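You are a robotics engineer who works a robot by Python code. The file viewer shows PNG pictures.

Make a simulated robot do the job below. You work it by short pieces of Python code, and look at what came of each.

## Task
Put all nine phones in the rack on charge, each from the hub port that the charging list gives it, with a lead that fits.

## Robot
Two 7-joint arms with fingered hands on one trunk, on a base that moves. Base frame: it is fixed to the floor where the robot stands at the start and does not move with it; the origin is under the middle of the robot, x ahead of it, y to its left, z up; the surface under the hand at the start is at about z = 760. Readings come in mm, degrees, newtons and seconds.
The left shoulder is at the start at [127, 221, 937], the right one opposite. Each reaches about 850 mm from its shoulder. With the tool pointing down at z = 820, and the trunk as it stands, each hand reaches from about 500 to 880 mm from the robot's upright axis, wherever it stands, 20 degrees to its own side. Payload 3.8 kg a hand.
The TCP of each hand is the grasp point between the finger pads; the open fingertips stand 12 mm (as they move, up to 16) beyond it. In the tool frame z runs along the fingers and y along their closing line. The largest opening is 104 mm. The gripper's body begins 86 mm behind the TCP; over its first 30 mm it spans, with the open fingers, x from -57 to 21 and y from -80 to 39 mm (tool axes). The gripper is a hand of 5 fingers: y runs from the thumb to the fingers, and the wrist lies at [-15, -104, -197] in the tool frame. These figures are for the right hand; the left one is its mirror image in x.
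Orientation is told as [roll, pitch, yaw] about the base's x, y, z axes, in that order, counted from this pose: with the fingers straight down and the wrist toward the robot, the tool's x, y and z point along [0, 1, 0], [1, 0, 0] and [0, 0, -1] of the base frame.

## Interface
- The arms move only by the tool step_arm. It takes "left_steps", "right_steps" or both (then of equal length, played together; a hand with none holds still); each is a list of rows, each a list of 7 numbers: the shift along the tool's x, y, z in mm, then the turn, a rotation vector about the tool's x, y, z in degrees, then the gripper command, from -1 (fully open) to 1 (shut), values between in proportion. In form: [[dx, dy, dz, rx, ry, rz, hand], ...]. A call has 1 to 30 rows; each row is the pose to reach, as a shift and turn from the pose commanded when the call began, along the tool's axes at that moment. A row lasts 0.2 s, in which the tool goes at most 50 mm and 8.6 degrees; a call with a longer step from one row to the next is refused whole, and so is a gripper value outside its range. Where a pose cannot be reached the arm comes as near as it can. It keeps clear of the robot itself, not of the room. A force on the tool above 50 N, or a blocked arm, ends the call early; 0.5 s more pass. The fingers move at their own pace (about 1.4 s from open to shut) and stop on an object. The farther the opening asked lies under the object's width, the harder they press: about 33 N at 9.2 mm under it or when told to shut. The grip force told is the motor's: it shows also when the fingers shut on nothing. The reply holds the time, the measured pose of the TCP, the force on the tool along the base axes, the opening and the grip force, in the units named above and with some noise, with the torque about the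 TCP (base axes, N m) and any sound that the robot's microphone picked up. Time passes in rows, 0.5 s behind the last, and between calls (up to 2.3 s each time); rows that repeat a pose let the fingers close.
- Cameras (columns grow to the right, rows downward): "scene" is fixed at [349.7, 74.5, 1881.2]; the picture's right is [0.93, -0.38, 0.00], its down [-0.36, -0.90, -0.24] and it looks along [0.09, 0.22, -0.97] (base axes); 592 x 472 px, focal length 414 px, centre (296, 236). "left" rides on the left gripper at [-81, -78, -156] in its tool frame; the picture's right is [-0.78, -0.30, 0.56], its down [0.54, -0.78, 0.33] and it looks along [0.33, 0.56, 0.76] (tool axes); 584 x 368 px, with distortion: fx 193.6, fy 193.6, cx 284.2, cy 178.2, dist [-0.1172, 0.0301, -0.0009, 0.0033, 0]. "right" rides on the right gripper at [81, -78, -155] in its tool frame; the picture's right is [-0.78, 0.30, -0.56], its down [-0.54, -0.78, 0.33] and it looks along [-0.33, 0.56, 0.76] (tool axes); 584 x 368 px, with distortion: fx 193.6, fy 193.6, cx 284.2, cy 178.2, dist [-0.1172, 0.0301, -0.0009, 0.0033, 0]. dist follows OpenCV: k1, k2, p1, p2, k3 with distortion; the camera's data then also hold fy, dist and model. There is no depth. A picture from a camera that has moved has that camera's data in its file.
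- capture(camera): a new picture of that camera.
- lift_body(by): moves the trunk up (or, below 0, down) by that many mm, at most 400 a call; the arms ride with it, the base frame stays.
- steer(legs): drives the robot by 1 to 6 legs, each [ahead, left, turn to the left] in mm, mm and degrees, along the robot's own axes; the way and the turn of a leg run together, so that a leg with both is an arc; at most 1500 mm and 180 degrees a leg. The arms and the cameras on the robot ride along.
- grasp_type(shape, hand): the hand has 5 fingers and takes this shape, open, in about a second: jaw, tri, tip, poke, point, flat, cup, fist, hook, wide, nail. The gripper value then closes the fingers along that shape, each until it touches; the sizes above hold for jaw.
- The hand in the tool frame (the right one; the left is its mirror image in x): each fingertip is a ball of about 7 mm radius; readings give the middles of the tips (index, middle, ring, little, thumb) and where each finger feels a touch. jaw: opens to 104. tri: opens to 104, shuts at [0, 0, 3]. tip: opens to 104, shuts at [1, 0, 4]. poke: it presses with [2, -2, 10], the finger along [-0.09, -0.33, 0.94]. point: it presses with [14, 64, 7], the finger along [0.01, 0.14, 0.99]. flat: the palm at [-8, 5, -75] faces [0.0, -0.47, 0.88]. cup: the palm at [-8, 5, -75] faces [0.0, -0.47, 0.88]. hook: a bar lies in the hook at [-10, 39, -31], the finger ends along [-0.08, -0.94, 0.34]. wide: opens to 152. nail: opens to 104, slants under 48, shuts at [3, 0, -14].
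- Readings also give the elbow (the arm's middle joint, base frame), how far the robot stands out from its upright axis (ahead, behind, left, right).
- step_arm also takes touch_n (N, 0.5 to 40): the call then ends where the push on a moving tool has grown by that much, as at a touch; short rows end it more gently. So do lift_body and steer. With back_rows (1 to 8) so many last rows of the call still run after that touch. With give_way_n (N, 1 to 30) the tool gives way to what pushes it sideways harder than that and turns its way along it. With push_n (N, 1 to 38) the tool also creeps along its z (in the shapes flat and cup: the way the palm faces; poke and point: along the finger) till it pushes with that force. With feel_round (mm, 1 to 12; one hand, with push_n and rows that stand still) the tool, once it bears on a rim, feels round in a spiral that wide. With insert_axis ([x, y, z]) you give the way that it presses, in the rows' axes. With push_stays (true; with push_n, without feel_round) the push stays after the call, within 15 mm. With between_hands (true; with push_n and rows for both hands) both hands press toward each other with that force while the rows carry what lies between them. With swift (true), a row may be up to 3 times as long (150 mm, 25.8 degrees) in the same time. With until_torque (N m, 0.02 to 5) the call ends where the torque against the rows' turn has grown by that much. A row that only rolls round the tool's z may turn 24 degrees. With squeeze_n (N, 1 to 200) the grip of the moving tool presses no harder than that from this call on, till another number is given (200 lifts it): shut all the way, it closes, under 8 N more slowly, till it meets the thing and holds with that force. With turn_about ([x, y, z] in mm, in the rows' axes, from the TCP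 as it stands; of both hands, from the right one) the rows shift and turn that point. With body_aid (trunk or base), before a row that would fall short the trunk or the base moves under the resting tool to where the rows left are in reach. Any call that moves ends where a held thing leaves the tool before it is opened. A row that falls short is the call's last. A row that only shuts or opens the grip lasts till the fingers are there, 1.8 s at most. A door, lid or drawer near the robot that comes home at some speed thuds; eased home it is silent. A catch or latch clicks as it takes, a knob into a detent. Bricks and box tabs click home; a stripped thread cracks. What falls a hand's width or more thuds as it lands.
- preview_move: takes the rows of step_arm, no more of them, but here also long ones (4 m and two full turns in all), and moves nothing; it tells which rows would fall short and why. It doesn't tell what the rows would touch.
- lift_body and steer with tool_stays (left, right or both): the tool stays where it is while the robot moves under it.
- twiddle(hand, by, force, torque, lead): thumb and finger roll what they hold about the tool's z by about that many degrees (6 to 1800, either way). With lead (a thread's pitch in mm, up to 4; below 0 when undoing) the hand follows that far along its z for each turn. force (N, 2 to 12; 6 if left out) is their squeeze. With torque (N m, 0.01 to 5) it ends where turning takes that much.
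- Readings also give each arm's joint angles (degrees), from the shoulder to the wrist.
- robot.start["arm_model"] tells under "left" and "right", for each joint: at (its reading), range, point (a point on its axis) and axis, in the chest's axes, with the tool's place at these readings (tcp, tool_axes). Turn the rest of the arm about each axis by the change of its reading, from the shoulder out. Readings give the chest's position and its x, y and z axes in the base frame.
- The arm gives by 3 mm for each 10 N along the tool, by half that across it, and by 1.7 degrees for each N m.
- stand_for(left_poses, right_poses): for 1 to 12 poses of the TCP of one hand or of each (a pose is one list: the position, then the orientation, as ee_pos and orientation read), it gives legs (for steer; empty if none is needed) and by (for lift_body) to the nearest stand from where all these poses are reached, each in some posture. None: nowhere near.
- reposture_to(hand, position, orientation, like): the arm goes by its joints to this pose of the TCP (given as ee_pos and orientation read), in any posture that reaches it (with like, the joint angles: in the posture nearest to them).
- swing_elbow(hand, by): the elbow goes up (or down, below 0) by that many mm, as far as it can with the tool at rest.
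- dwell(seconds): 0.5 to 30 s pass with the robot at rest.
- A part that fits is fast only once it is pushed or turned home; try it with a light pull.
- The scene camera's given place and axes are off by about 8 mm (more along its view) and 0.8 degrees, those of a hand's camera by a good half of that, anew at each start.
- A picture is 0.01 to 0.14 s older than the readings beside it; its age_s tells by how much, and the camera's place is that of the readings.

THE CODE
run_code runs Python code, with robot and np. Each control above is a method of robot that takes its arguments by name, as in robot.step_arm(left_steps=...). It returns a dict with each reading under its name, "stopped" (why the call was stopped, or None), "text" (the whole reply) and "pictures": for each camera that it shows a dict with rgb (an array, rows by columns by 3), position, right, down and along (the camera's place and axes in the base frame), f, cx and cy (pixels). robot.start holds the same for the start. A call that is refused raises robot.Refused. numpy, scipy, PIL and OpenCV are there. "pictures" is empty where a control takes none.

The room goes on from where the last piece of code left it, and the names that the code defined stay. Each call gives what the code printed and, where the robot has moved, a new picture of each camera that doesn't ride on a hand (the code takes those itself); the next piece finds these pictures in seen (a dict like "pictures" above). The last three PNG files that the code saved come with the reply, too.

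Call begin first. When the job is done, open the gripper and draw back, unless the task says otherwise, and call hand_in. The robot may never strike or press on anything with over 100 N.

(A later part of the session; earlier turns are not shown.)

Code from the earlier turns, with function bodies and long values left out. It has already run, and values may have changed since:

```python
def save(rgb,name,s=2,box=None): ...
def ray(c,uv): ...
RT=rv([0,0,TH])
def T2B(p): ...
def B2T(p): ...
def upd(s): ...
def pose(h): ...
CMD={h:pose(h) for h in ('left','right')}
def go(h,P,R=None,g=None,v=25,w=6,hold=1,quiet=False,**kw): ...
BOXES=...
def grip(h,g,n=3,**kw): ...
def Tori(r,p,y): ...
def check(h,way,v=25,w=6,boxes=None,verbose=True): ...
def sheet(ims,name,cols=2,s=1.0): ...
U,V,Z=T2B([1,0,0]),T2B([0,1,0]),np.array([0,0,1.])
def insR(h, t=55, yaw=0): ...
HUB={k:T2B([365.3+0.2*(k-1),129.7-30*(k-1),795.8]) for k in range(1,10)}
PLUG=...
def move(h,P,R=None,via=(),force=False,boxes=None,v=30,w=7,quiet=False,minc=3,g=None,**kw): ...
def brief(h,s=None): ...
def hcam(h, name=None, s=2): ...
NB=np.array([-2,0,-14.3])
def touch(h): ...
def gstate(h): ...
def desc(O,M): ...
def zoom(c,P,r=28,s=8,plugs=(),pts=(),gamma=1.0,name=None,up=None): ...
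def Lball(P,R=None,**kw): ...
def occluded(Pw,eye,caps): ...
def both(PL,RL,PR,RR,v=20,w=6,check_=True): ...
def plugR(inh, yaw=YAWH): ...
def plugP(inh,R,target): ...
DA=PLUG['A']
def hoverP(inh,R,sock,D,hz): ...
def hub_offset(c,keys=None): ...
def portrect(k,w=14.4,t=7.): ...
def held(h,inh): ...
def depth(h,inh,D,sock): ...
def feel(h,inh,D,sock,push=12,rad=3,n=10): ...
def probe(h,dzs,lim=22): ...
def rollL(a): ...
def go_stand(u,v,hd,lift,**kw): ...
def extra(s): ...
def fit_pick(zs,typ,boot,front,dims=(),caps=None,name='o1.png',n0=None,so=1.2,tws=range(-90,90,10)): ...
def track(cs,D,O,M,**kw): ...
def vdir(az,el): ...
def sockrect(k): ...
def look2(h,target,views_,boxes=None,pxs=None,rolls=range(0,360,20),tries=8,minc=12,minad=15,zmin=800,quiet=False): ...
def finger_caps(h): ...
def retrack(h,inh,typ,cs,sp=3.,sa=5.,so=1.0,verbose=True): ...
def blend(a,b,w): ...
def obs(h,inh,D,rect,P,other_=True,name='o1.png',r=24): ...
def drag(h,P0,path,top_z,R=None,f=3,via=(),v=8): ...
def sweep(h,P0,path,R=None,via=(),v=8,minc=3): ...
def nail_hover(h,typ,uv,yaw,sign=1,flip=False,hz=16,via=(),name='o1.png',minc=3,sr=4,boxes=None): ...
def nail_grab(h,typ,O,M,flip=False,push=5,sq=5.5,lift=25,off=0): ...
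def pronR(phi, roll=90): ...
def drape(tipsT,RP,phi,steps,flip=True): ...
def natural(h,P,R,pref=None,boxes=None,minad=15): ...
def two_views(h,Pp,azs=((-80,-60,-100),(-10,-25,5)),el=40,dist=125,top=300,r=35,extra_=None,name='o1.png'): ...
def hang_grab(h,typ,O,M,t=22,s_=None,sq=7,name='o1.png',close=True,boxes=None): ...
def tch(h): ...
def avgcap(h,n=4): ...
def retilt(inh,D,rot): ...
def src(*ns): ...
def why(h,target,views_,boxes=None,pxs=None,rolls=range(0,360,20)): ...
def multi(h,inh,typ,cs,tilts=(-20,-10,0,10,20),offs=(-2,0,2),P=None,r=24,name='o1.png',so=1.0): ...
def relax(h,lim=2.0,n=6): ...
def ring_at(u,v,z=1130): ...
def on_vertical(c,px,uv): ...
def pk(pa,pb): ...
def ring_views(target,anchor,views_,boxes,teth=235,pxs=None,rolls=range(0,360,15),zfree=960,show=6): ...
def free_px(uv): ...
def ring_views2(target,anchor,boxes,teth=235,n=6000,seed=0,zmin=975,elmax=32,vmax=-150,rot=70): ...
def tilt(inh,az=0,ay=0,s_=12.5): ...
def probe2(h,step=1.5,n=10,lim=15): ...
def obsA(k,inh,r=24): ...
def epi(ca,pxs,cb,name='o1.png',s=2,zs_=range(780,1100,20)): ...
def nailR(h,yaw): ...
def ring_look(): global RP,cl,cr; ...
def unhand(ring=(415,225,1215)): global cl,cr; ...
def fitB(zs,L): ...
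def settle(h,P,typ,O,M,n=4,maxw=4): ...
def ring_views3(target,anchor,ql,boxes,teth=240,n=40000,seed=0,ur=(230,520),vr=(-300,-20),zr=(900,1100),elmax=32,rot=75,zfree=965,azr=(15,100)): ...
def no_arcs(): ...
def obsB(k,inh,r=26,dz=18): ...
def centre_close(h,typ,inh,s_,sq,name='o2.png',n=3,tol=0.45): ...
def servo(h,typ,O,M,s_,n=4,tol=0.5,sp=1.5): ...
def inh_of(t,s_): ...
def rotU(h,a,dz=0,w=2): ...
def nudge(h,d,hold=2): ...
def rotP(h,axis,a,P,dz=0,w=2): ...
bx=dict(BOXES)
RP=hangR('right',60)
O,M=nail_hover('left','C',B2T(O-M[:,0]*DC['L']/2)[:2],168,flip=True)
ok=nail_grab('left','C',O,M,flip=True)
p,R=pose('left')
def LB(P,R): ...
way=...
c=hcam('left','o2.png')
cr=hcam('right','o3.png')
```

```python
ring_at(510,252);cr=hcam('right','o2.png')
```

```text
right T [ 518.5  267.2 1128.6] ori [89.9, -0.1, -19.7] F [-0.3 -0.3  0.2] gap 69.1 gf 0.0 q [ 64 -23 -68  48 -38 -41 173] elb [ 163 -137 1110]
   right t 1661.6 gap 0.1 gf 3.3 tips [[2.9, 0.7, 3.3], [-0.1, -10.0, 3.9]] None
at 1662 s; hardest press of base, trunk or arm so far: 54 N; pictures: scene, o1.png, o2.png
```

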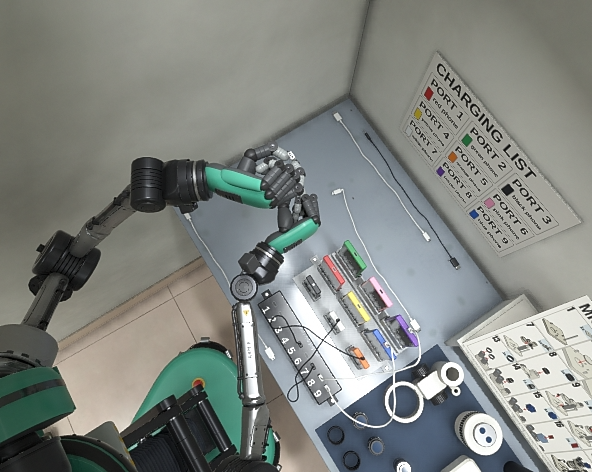

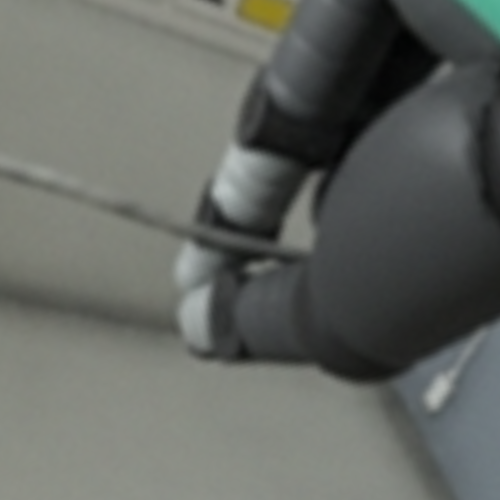

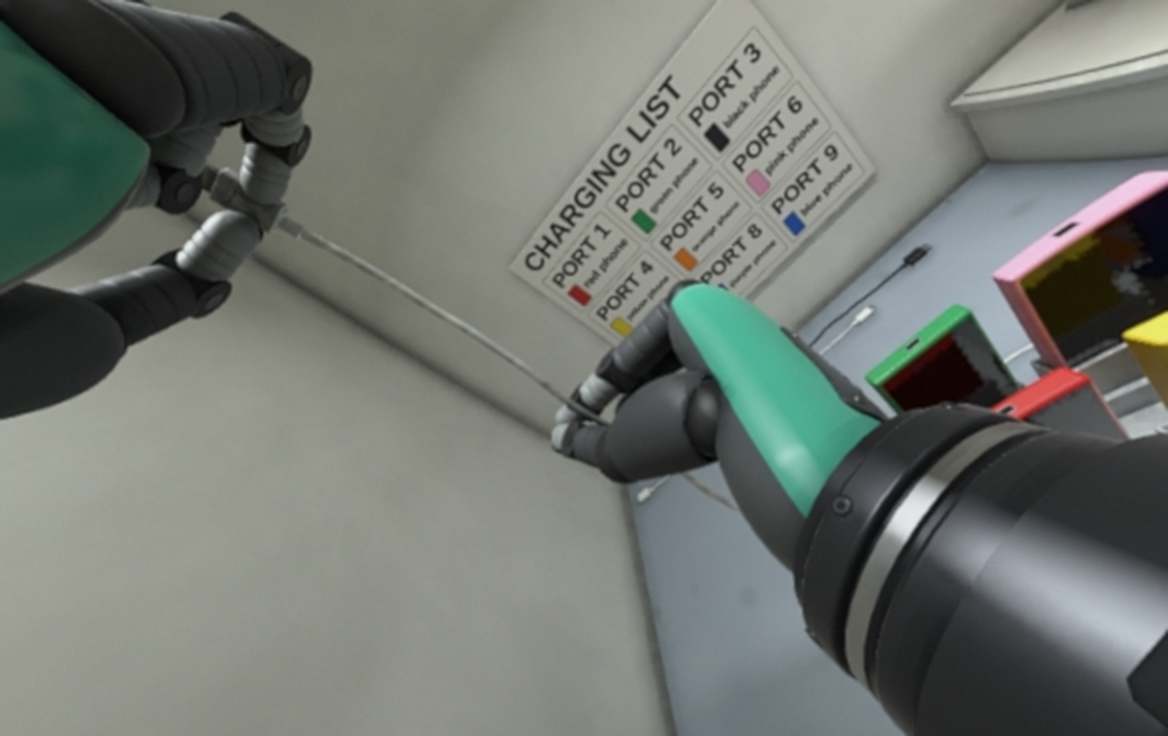

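```python
ok=drape([460,180,1140],RP,-30,[(60,125,60),(115,50,15),(110,-40,-30),(42,-100,-75)]);print(ok);gstate('left')
cl=hcam('left','o1.png');cr=hcam('right','o2.png')
```

```text
left T [ 502.2  225.8 1267.5] ori [90.6, -30.1, -109.7] F [ 0.3  0.6 -0.7] gap 5.4 gf 3.0 q [  43   32    9   82  120  -70 -122] elb [ 108  324 1055]
right T [ 457.6  179.9 1140.7] ori [89.8, -0.2, -19.7] F [0.3 0.5 0.5] gap 0.1 gf 3.4 q [ 58   0 -71  89 -28 -56 163] elb [ 176 -248 1064]
  hands apart 142 max 157
left T [ 530.7  274.9 1193.8] ori [90.4, -74.9, -109.7] F [-0.2 -1.   0.5] gap 5.4 gf 3.0 q [  33   22   17   77  130  -56 -105] elb [  88  280 1007]
right T [ 458.   179.7 1140.5] ori [89.9, -0.1, -19.7] F [ 0.2  0.2 -0.9] gap 0.1 gf 3.0 q [ 58   0 -71  89 -28 -56 163] elb [ 176 -248 1064]
  hands apart 131 max 136
left T [ 527.7  269.2 1098.7] ori [-89.7, -59.9, 70.3] F [0.7 0.1 0. ] gap 5.4 gf 2.7 q [ 18  10  18  87 135 -31 -83] elb [ 29 226 955]
right T [ 458.1  179.8 1140.5] ori [89.9, -0.1, -19.7] F [-0.1 -0.3  0.1] gap 0.1 gf 3.2 q [ 58   0 -71  89 -28 -56 163] elb [ 176 -250 1062]
  hands apart 121 max 124
left T [ 493.2  207.7 1037.5] ori [-90.2, -14.8, 70.7] F [-0.2 -0.3  1.1] gap 5.4 gf 2.9 q [  1  12   2 108 138  10 -49] elb [-49 226 942]
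right T [ 458.1  179.7 1140.3] ori [89.9, -0.1, -19.8] F [-0.9  0.8 -0.3] gap 0.1 gf 2.8 q [ 58   0 -71  89 -28 -56 163] elb [ 178 -247 1064]
  hands apart 112 max 114
True
   left t 1673.1 gap 5.4 gf 2.9 tips [[-3.5, 8.5, -13.1], [-3.3, -12.9, -14.5]] left_touch: [[-1.9, 4.0, -9.4], -, -, -, [-0.1, -8.1, -8.8]]
at 1673 s; hardest press of base, trunk or arm so far: 54 N; pictures: scene, o1.png, o2.png
```

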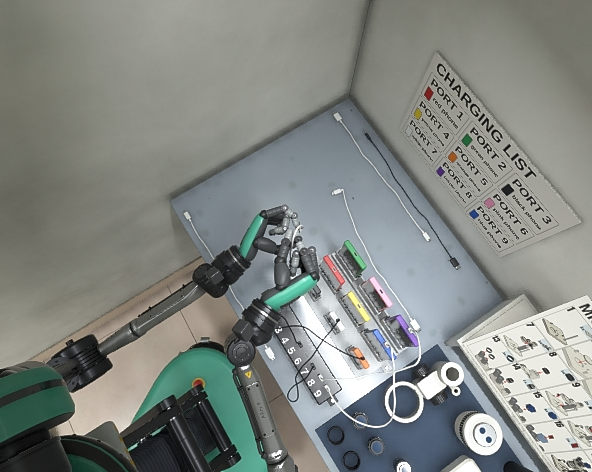

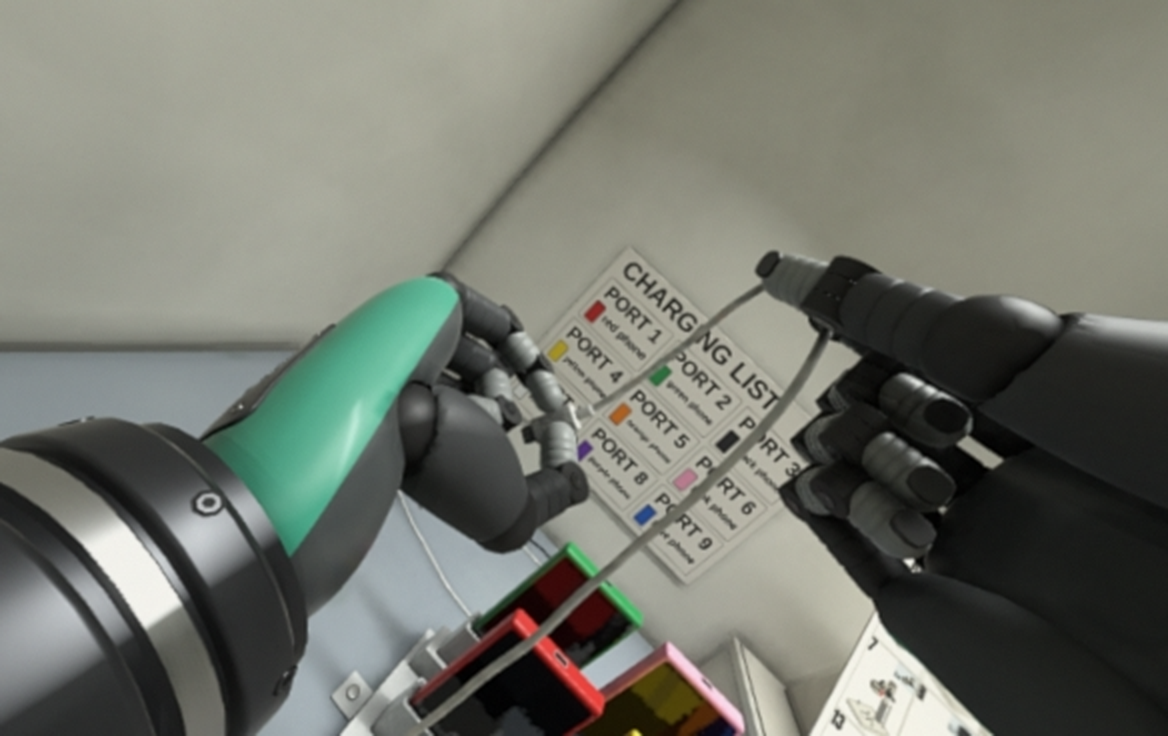

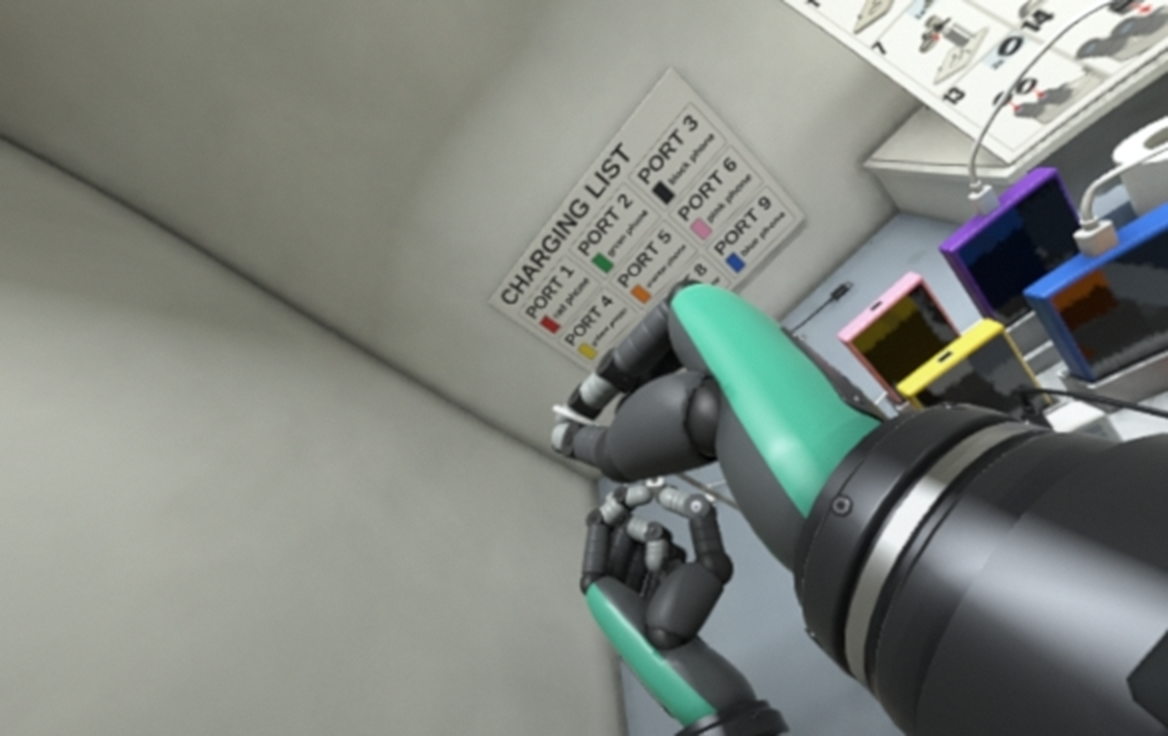

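```python
unhand();save(cr['rgb'],'o1.png')
```

```text
right T [ 428.5  168.  1214.2] ori [89.8, -0.1, -19.8] F [ 0.   0.1 -0.5] gap 0.1 gf 3.0 q [ 62   1 -67  99 -19 -65 153] elb [ 191 -251 1083]
left T [369.9 321.1 990.3] ori [-25.0, 0.1, -9.5] F [-0.8 -0.4  0. ] gap 30.8 gf 0.2 q [ 15  52  10  93  85 -83 -11] elb [  -9  402 1064]
right T [ 415.3  226.3 1214.9] ori [90.1, 0.3, -19.3] F [ 0.6  0.6 -0.3] gap 0.1 gf 2.7 q [ 73  -6 -77  90 -16 -68 165] elb [ 206 -215 1133]
at 1692 s; hardest press of base, trunk or arm so far: 54 N; pictures: scene, o2.png, o1.png
```

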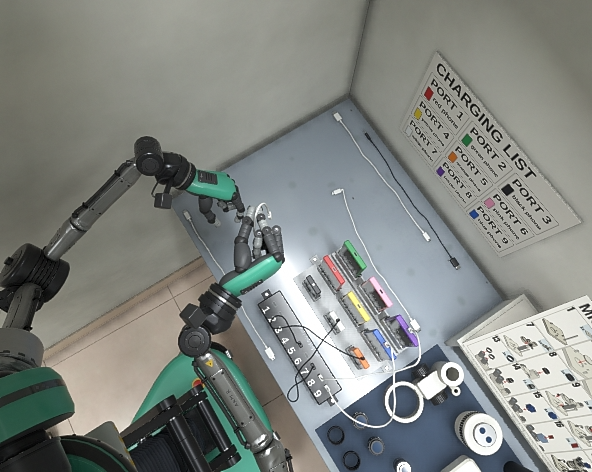

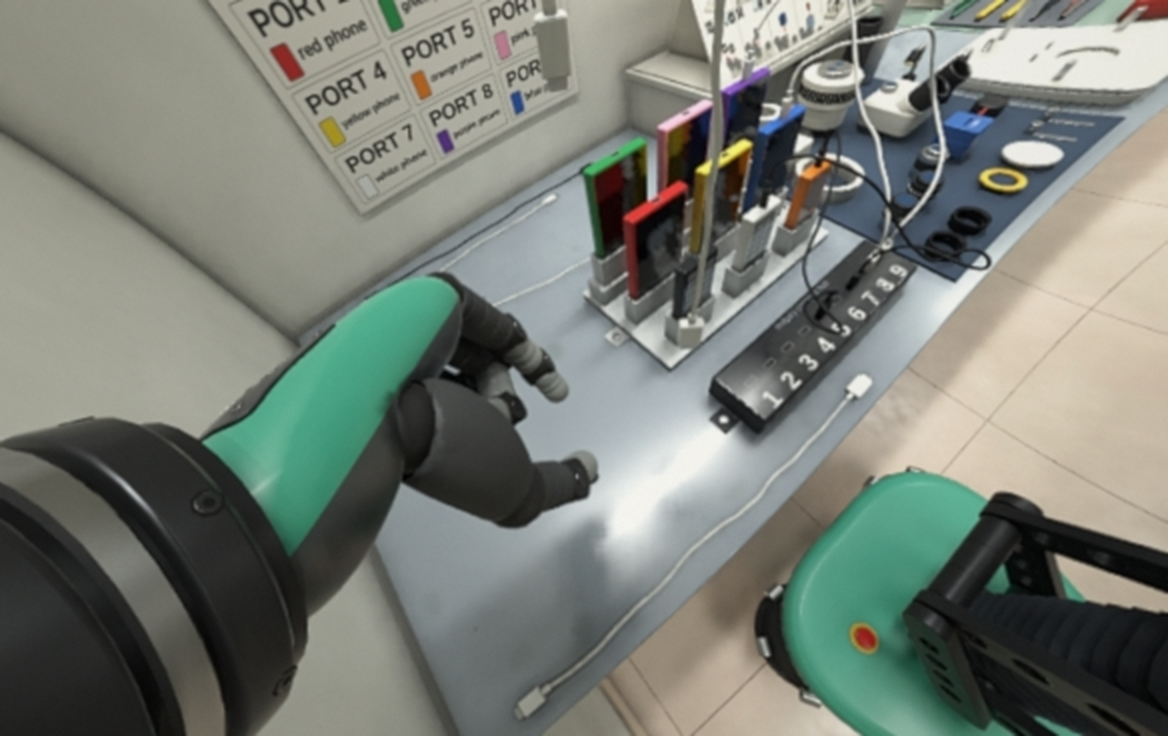

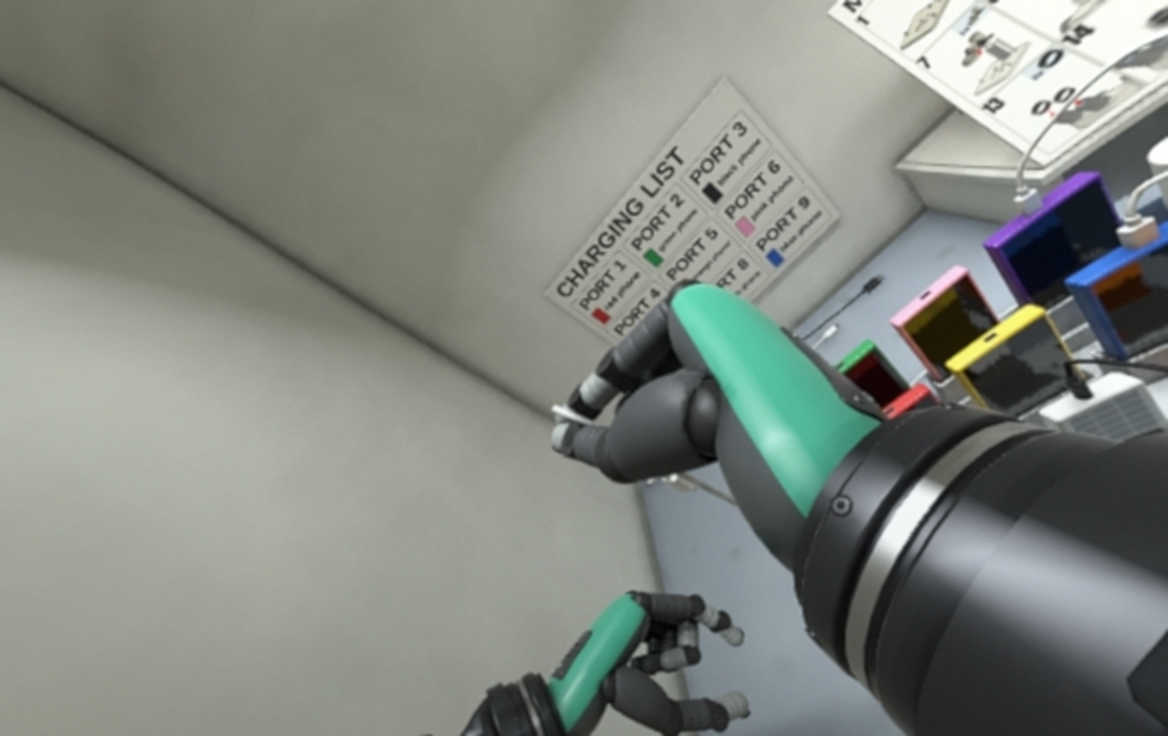

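```python
def near_line(c,px,uv):
    d=B2T(ray(c,np.array(px)/2));o=B2T(c['position']);t=(np.array(uv)-o[:2])@d[:2]/(d[:2]@d[:2]);return T2B(o+d*t)
Pp=near_line(cl,(690,332),(405,208));print(B2T(Pp));Pc_=near_line(cl,(553,45),(425,245));print(B2T(Pc_))
zs=two_views('left',Pp)
```

```text
[394.98945754 200.61053559 921.71294424]
[ 429.57774203  252.22956337 1112.75866554]
   view (-80, 40, 125, (480, 120))
   view (-10, 40, 125, (390, 160))
at 1695 s; hardest press of base, trunk or arm so far: 54 N; pictures: scene, o1.png
```

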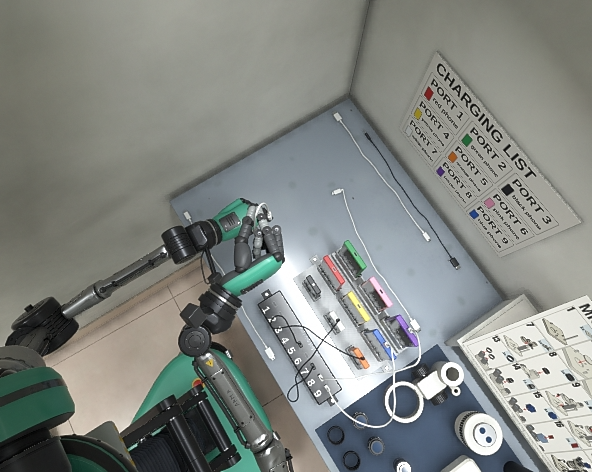

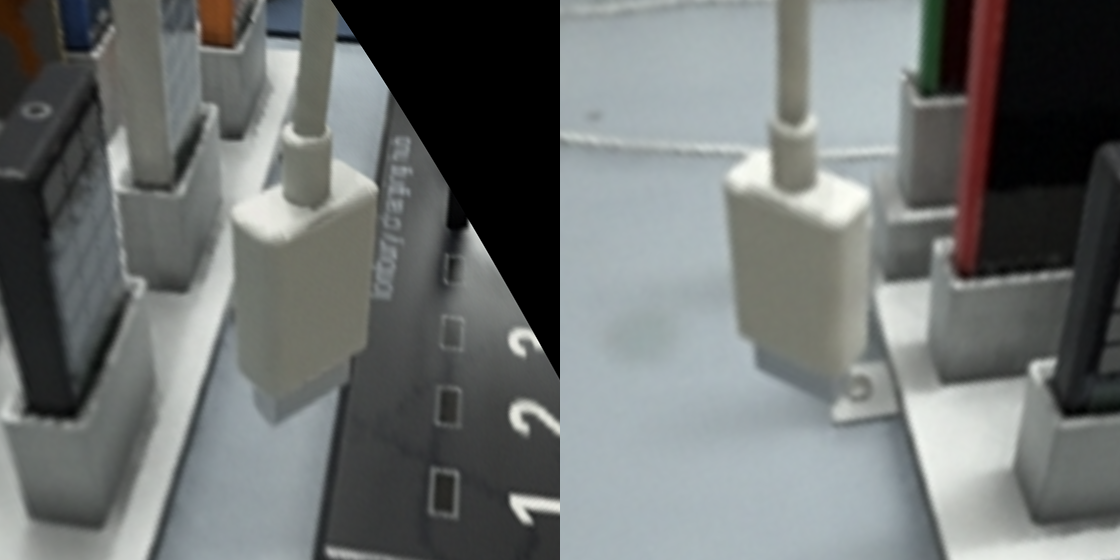

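```python
O,M=fit_pick(zs,'A',[(309,132),(233,122)],[(302,355),(242,335)])
```

```text
length 31.9 model 31.7
  q [4.37, 4.27, 4.26, 4.26]
  track inl 0.53 offs [0.5 1.6] moved 1.5 [-3.8 -0.4 -0.5] {}
  plug O [390.9 207.2 917.2] axis [ 0.005 -0.018 -1.   ] normal yaw -37.0
at 1695 s; hardest press of base, trunk or arm so far: 54 N; pictures: o1.png
```

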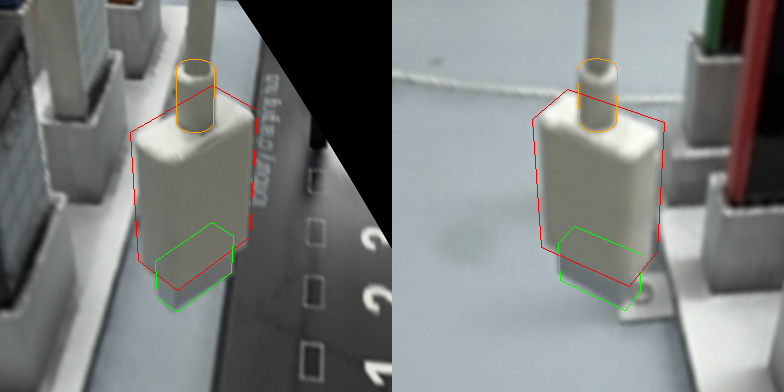

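```python
inhA=hang_grab('left','A',O,M,t=15,s_=16,close=False);brief('left')
```

```text
track inl 0.71 offs [0.] moved 2.4 [0.6 0.3 0.4] {}
  inh [ 3.4 -1.3 16.9] ball along axis 14.1 across -0.3
left T [392.3 209.5 933.1] ori [-15.6, -0.9, -26.5] F [ 0.2 -0.6  0.2] gap 30.8 gf 0.0 q [ 23  47 -11  97  78 -76 -18] elb [  27  382 1050]
at 1700 s; hardest press of base, trunk or arm so far: 54 N; pictures: scene, o1.png
```

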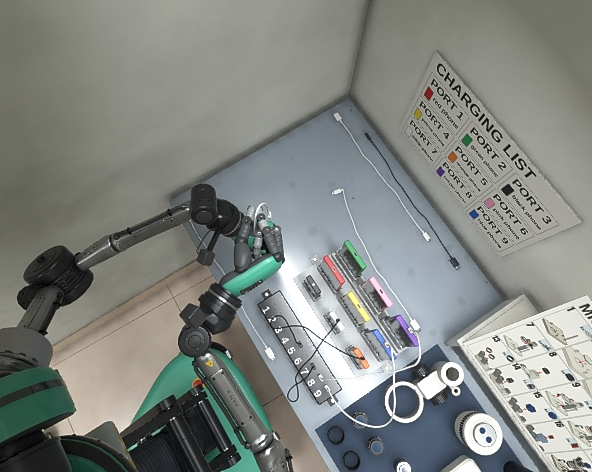

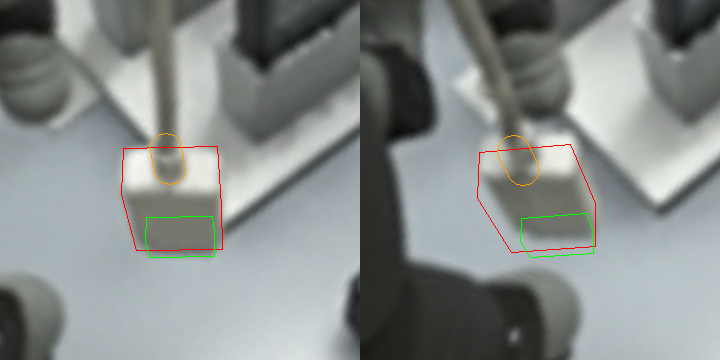

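```python
upd(robot.dwell(seconds=2))
c=avgcap('left',2);save(c['rgb'],'o2.png');O,M=held('left',inhA)
O2,M2,Os,_=track([c],DA,O,M,sp=2.,sa=2.,so=0.01,iters=(3.,2.,1.5,1.),caps=finger_caps('left'));desc(O2,M2)
p,R=pose('left');zoom(c,O2-M2[:,0]*14,26,12,[(DA,O2,M2)],up=R[:,1],name='o1.png')
```

```text
track inl 0.64 offs [0.] moved 4.5 [ 0.9 -2.7 -0.6] {}
  plug O [393.3 206.6 912.7] axis [ 0.037 -0.047 -0.998] normal yaw -38.6
at 1702 s; hardest press of base, trunk or arm so far: 54 N; pictures: scene, o2.png, o1.png
```

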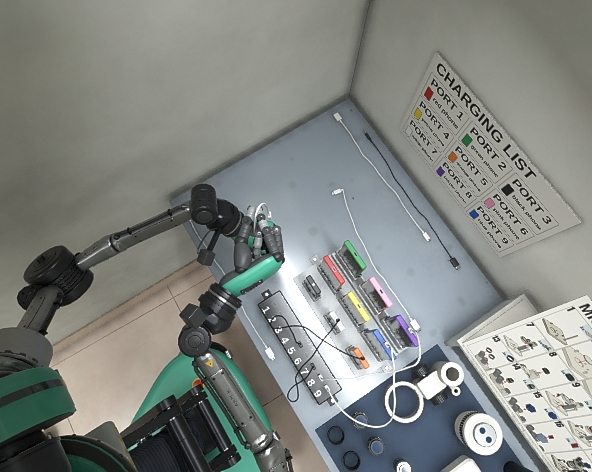

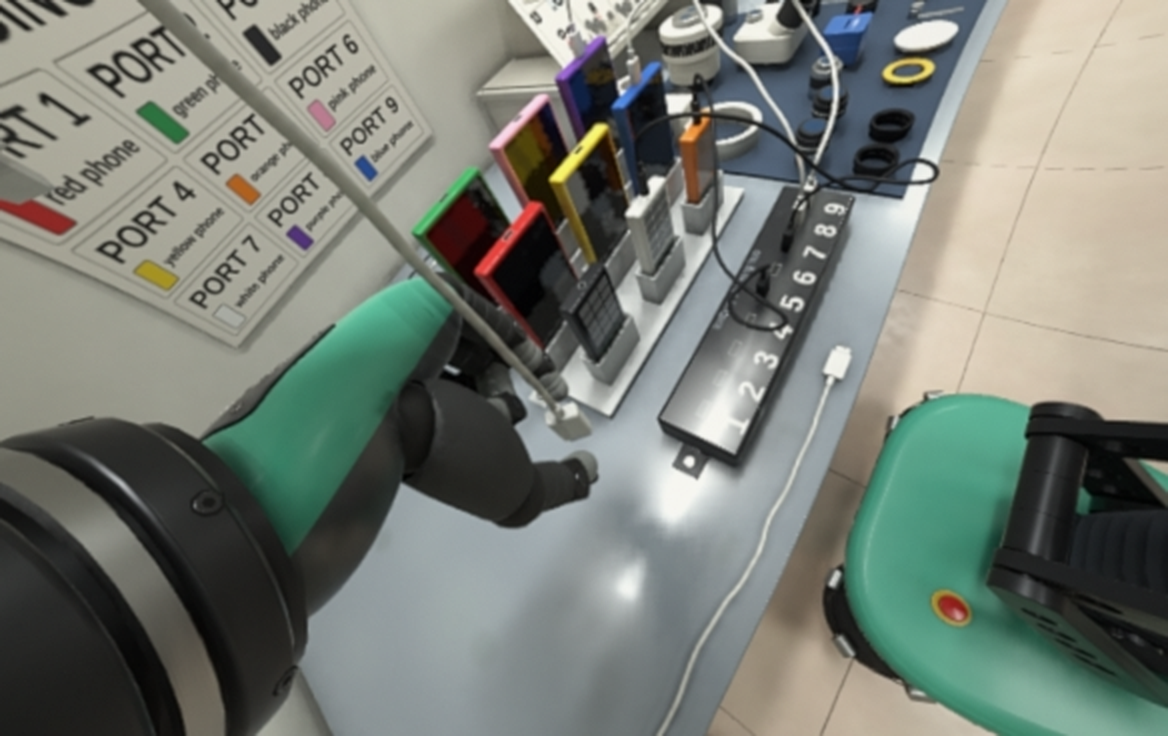

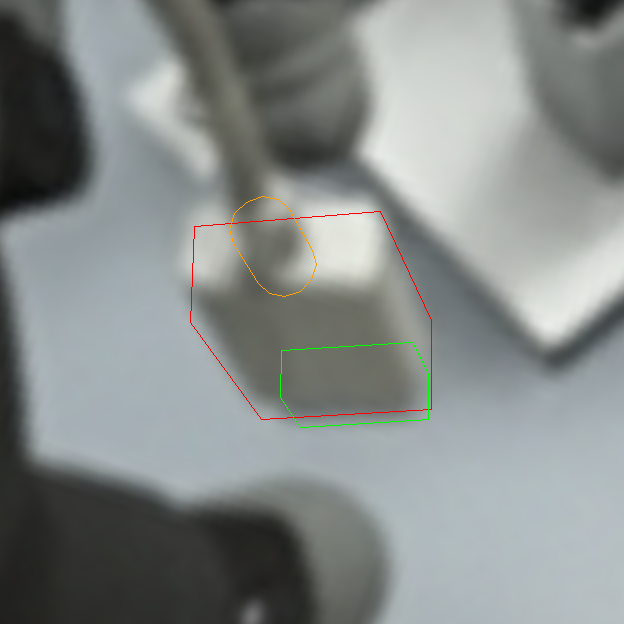

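```python
def trackz(c,D,O,M,z0,h='left',sp=2.):
    for k in range(2):
        O2,M2,Os,_=track([c],D,O,M,sp=sp,sa=0.7,so=0.01,iters=(3.,2.,1.5,1.),caps=finger_caps(h),verbose=False)
        C=O2-M2[:,0]*D['L']*0.6;d=C-c['position'];O=O2+d*(z0-O2[2])/d[2];M=M2;sp=0.8
    return O,M
def centre2(h,typ,O,M,s_,sq,z0,n=4,tol=0.6,name='o2.png'):
    D=PLUG[typ];B=np.array([-0.7,-0.3,3.2]);ims=[]
    for k in range(n):
        c=avgcap(h,2);p,R=pose(h);O,M=trackz(c,D,O,M,z0,h)
        e=O-M[:,0]*s_-(p+R@B);em=M.T@e;print('  off axis/across/normal',em.round(1))
        if (abs(em[1])<tol and abs(em[0])<1 and abs(em[2])<2.5) or k==n-1: break
        go(h,CMD[h][0]+e,quiet=True,v=2)
    ims.append(zoom(c,O-M[:,0]*s_,24,9,[(D,O,M)],up=R[:,1],gamma=.7));inh=(R.T@(O-p),R.T@M)
    grip(h,0.72,1);grip(h,1.0,4,squeeze_n=sq);ys=[]
    for k in range(3):
        upd(robot.dwell(seconds=0.5));t_=tch(h)
        if t_ is not None: ys.append(t_[:,1].mean())
    if ys: inh=(inh[0]+[0,np.mean(ys)-(inh[0]-inh[1][:,0]*s_)[1],0],inh[1])
    gstate(h);c=avgcap(h,2);O,M=held(h,inh);ims.append(zoom(c,O-M[:,0]*s_,24,9,[(D,O,M)],up=pose(h)[1][:,1],gamma=.7));sheet(ims,name)
    print('  along',round(float((inh[0]-B)@inh[1][:,0]),1),'across',round(float((inh[0]-B)@inh[1][:,1]),1));return inh
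O,M=held('left',inhA)
inhA=centre2('left','A',O,M,15.5,10,917.2)
```

```text
off axis/across/normal [-2.8 -0.4  1.2]
  off axis/across/normal [ 0.7 -0.  -0.1]
   left t 1708.3 gap 6.5 gf 9.4 tips [[-1.2, 8.3, 3.9], [-1.0, -9.0, 2.2]] left_touch: [[-0.6, 3.9, 3.2], -, -, -, [-0.4, -4.0, 3.2]]
  along 16.2 across 0.0
at 1708 s; hardest press of base, trunk or arm so far: 54 N; pictures: scene, o2.png
```

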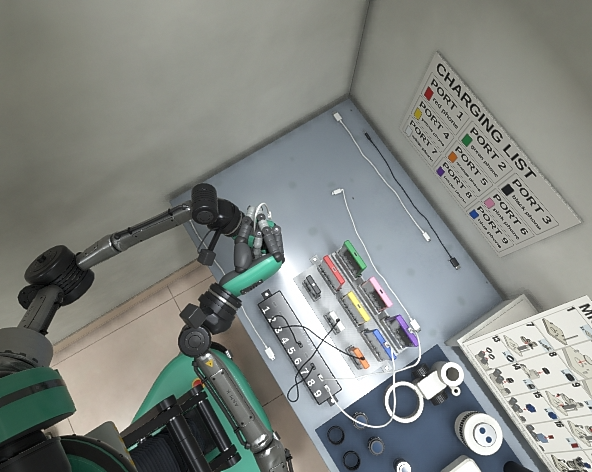

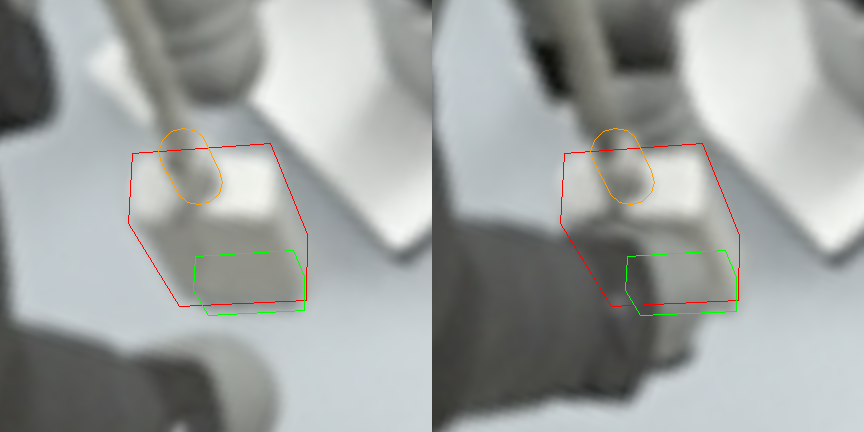

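```python
grip('left',1.0,2,squeeze_n=19);gstate('left')
RA=plugR(inhA);bn={k:v for k,v in BOXES.items()}
def boot(inh,D): O,M=held('left',inh);return O-M[:,0]*(D['L']+D['bl'])
def teth(inh,D): return round(float(np.linalg.norm(boot(inh,D)-pose('right')[0])))
both(plugP(inhA,RA,T2B([385,205,925])),RA,T2B([400,125,1185]),RP,v=12);print(teth(inhA,DA))
both(plugP(inhA,RA,T2B([362,-5,940])),RA,T2B([380,-95,1195]),RP,v=14);print(teth(inhA,DA))
upd(robot.dwell(seconds=1));c=hcam('left','o1.png')
```

```text
left t 1709.0 gap 5.5 gf 19.0 tips [[-1.3, 7.9, 2.9], [0.5, -7.7, 2.0]] left_touch: [[-0.9, 3.8, 2.8], -, -, -, [-0.6, -3.2, 2.1]]
left T [384.1 207.1 942.8] ori [-15.2, -0.9, 12.7] F [ 0.8 -0.5  0.1] gap 5.4 gf 18.9 q [  9  48  -5 119  46 -70  33] elb [ -21  384 1032]
right T [ 400.3  126.8 1185.7] ori [90.2, 0.3, -19.2] F [-0.3  0.8 -0.2] gap 0.1 gf 3.1 q [ 60  12 -72 111 -20 -68 159] elb [ 183 -308 1076]
  hands apart 256 max 276
244
left T [362.8  -2.9 956.9] ori [-15.2, -0.9, 12.7] F [-0.6  0.2  0.4] gap 5.4 gf 18.4 q [ 26  24 -35 124  17 -89  53] elb [ 64 272 982]
right T [ 381.9  -93.7 1195. ] ori [90.2, 0.3, -19.2] F [-1.   1.5  0.1] gap 0.1 gf 3.2 q [ 36  52 -42 140  -4 -49 151] elb [  55 -490 1071]
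  hands apart 256 max 255
243
at 1717 s; hardest press of base, trunk or arm so far: 54 N; pictures: scene, o1.png
```

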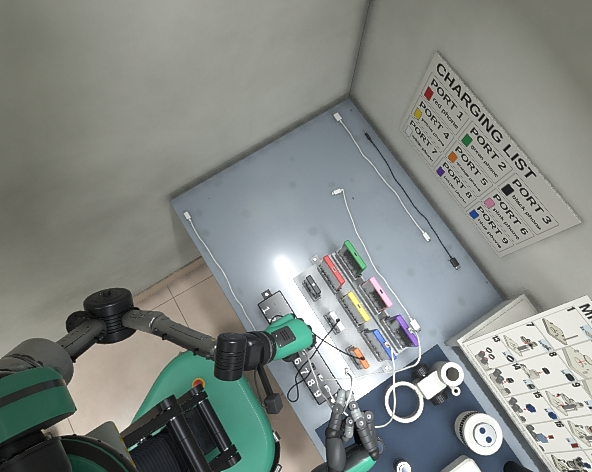

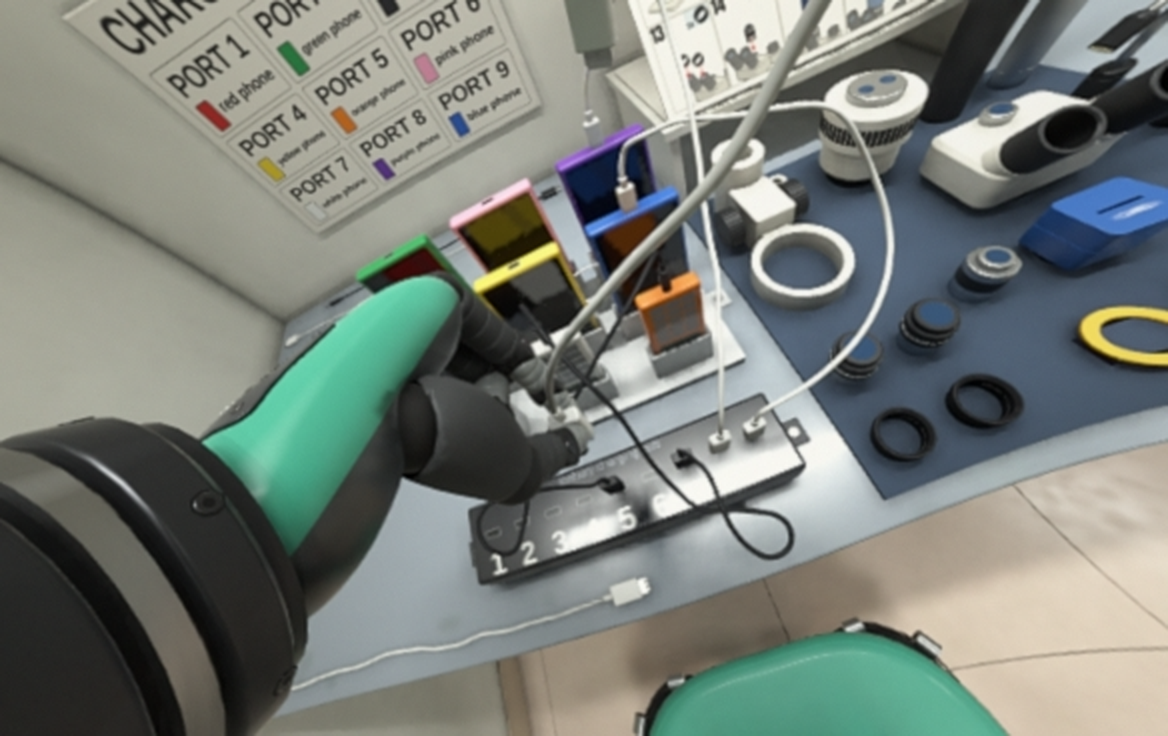

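```python
both(plugP(inhA,RA,T2B([360,-12,885])),RA,T2B([385,-100,1140]),RP,v=10);print(teth(inhA,DA))
c0=hcam('left')
both(plugP(inhA,RA,T2B([364,-18,836])),RA,T2B([385,-105,1090]),RP,v=7);print(teth(inhA,DA))
upd(robot.dwell(seconds=1));c=avgcap('left',3);save(c['rgb'],'o1.png');print(hub_offset(c0),hub_offset(c));gstate('left')
O,M=held('left',inhA);sheet([zoom(c,O-M[:,0]*14,24,11,[(DA,O,M)],[portrect(6),portrect(7)],gamma=.8,up=U),zoom(c,O-M[:,0]*14,24,11,gamma=.8,up=U)],'o2.png')
```

```text
left T [361.8 -10.6 904.3] ori [-15.1, -0.9, 12.7] F [-0.1 -0.3 -0.6] gap 5.4 gf 19.2 q [ 21  25 -38 119  12 -80  54] elb [ 36 273 977]
right T [ 387.8  -97.9 1139.8] ori [90.2, 0.3, -19.1] F [ 0.5 -0.2 -0.4] gap 0.1 gf 3.1 q [ 20  47 -36 136 -13 -40 149] elb [  21 -475 1031]
  hands apart 252 max 254
240
left T [363.7 -17.1 853.1] ori [-15.1, -0.9, 12.7] F [ 0.6  0.3 -0.2] gap 5.4 gf 18.5 q [ 18  24 -40 113   9 -72  54] elb [ 24 267 968]
right T [ 385.6 -104.2 1090.6] ori [90.2, -0.2, -19.6] F [-0.2 -0.4 -0.1] gap 0.1 gf 3.0 q [  9  43 -32 132 -23 -32 149] elb [ -22 -463 1005]
  hands apart 254 max 253
242
[(1, [0.94, -0.46]), (2, [1.01, -0.4])] [(1, [-0.74, -1.94]), (2, [-1.16, -1.77])]
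   left t 1722.0 gap 5.4 gf 19.1 tips [[-1.3, 7.9, 2.9], [-1.2, -9.0, 2.4]] left_touch: [[-1.5, 4.2, 2.5], -, -, -, [-1.4, -4.1, 2.3]]
at 1722 s; hardest press of base, trunk or arm so far: 54 N; pictures: scene, o1.png, o2.png
```

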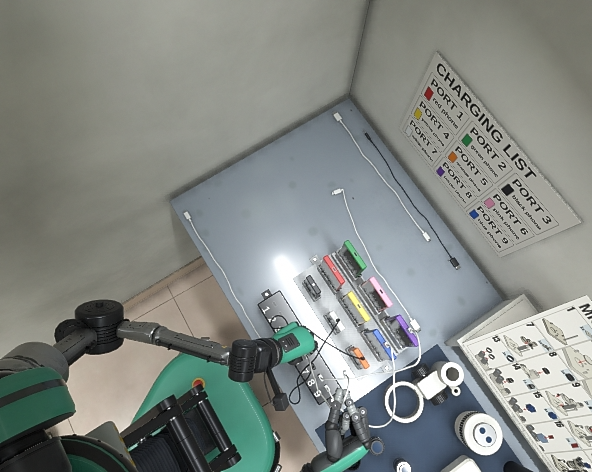

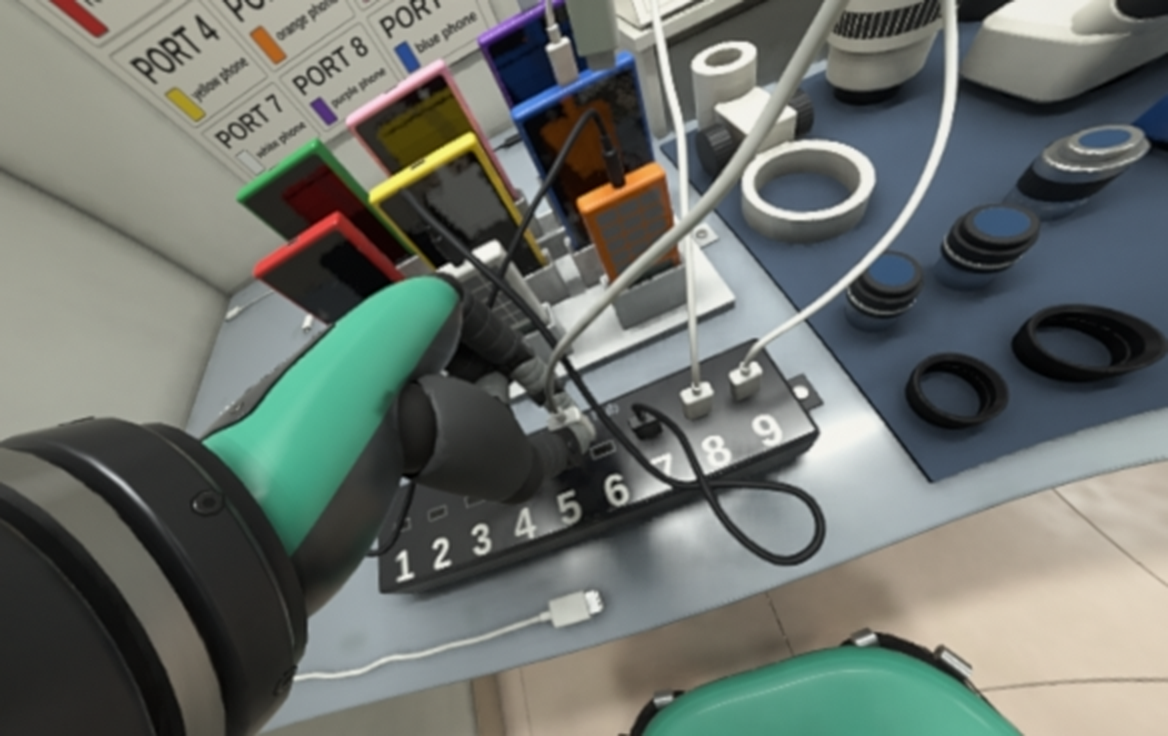

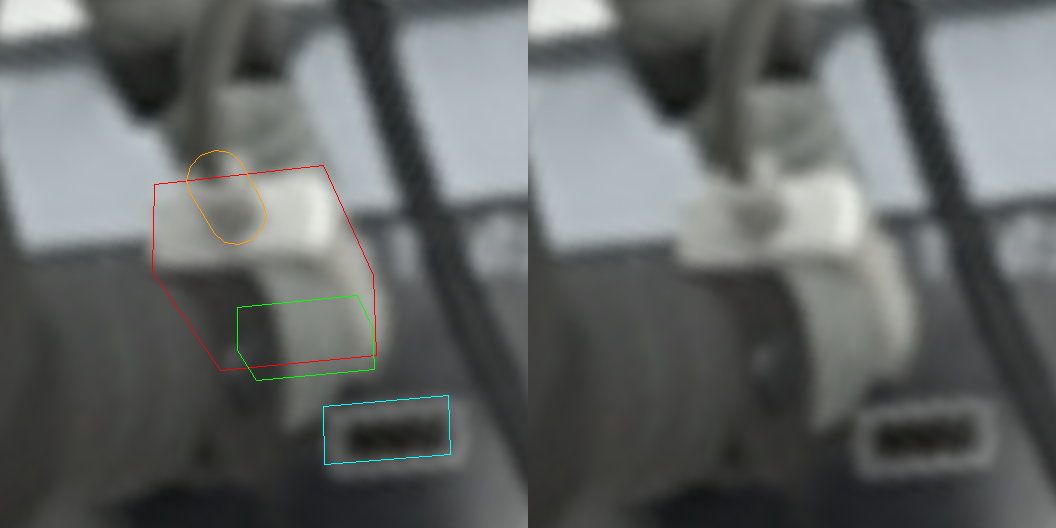

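```python
tgt=HUB[6]+RT@np.array([-0.8,0.2,0])
both(hoverP(inhA,RA,tgt,DA,5),RA,T2B([385,-105,1066]),RP,v=5);print(teth(inhA,DA),depth('left',inhA,DA,tgt))
e=depth('left',inhA,DA,tgt);nudge('left',[-e[0],-e[1],0]);print(depth('left',inhA,DA,tgt))
go('left',CMD['left'][0]-Z*10,v=1.0,touch_n=3);print(depth('left',inhA,DA,tgt),touch('left'))
c=avgcap('left',3);O,M=held('left',inhA);sheet([zoom(c,O-M[:,0]*14,24,11,[(DA,O,M)],[portrect(6),portrect(7)],gamma=.8,up=U),zoom(c,O-M[:,0]*14,24,11,gamma=.8,up=U)],'o2.png')
```

```text
left T [364.8 -18.2 827.8] ori [-15.1, -0.9, 12.7] F [-0.3 -0.5 -0.3] gap 5.6 gf 18.9 q [ 17  24 -41 110   7 -68  54] elb [ 18 268 962]
right T [ 384.6 -105.6 1066.6] ori [90.2, -0.3, -19.6] F [ 1.5  0.2 -0.6] gap 0.1 gf 3.0 q [  4  39 -30 130 -25 -27 146] elb [ -37 -443  991]
  hands apart 255 max 254
243 [-0.6  0.4  4.9]
  ball [365.9 -19.8 825.7] F [ 0.2 -0.2  0.1] gap 5.6 gf 18.8 left_touch: [[-1.6, 4.3, 2.6], -, -, -, [-1.4, -4.8, 2.2]]
[ 0.4 -0.4  6. ]
  >> stopped in row 9 (left hand): touch
left T [366.6 -19.3 821.6] ori [-15.1, -0.9, 12.7] F [ 0.2 -0.1  0.8] gap 5.6 gf 18.6 q [ 17  24 -42 109   7 -67  55] elb [ 19 266 968]
[ 1.2 -0.7 -1.3] left_touch: [[-0.5, 3.5, 2.4], -, -, -, [-1.6, -3.5, 1.9]]
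at 1727 s; hardest press of base, trunk or arm so far: 54 N; pictures: scene, o2.png
```

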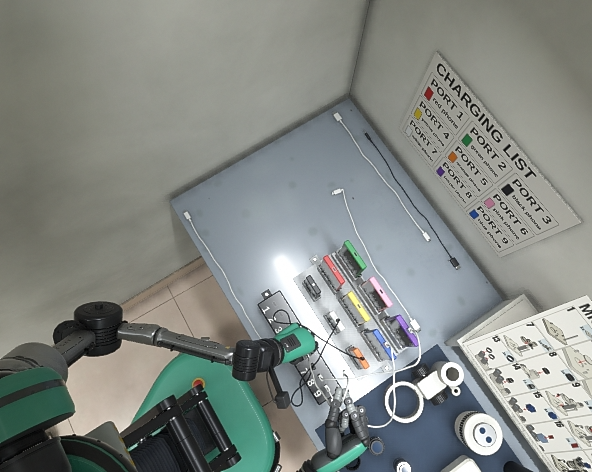

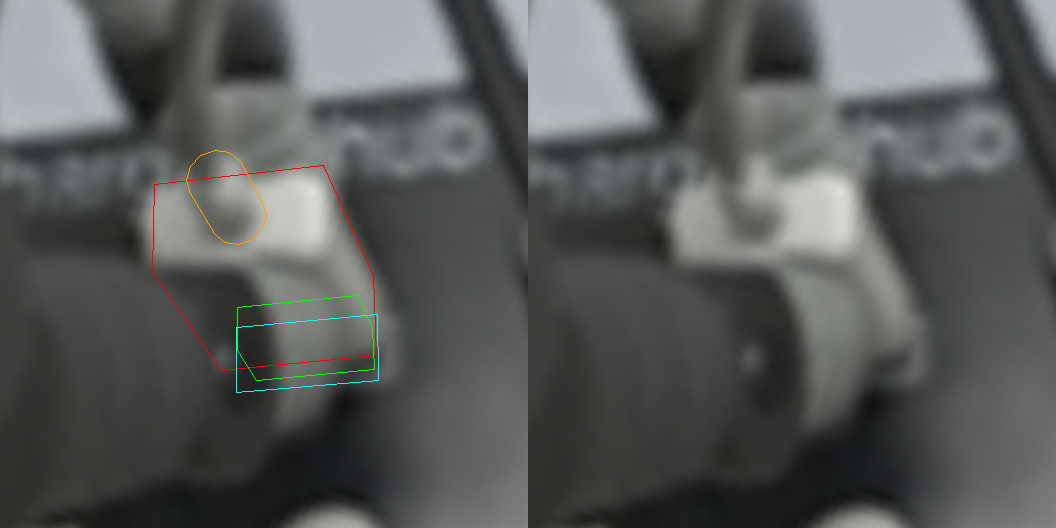

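```python
grip('left',1.0,1,squeeze_n=21)
s=feel('left',inhA,DA,tgt,push=16,rad=2.5)
c=avgcap('left',3);O,M=held('left',inhA);sheet([zoom(c,O-M[:,0]*14,24,11,[(DA,O,M)],[portrect(6),portrect(7)],gamma=.8,up=U),zoom(c,O-M[:,0]*14,24,11,gamma=.8,up=U)],'o2.png')
```

```text
>> the left tool went since the first touch: [0.1, -0.3, 0.3]
left T [365.3 -19.8 821.4] ori [-15.1, -0.9, 12.7] F [-0.5 -0.5  4.8] gap 4.7 gf 21.1 q [ 17  23 -41 108   7 -67  54] elb [ 17 264 963]
  tip vs socket [-0.1 -1.2 -1.5]
   left t 1744.7 gap 4.7 gf 21.1 tips [[-2.1, 8.1, 2.5], [1.3, -7.8, 2.4]] left_touch: [[-2.1, 3.8, 3.5], -, -, -, [0.2, -3.7, 2.9]]
at 1745 s; hardest press of base, trunk or arm so far: 54 N; pictures: scene, o2.png
```

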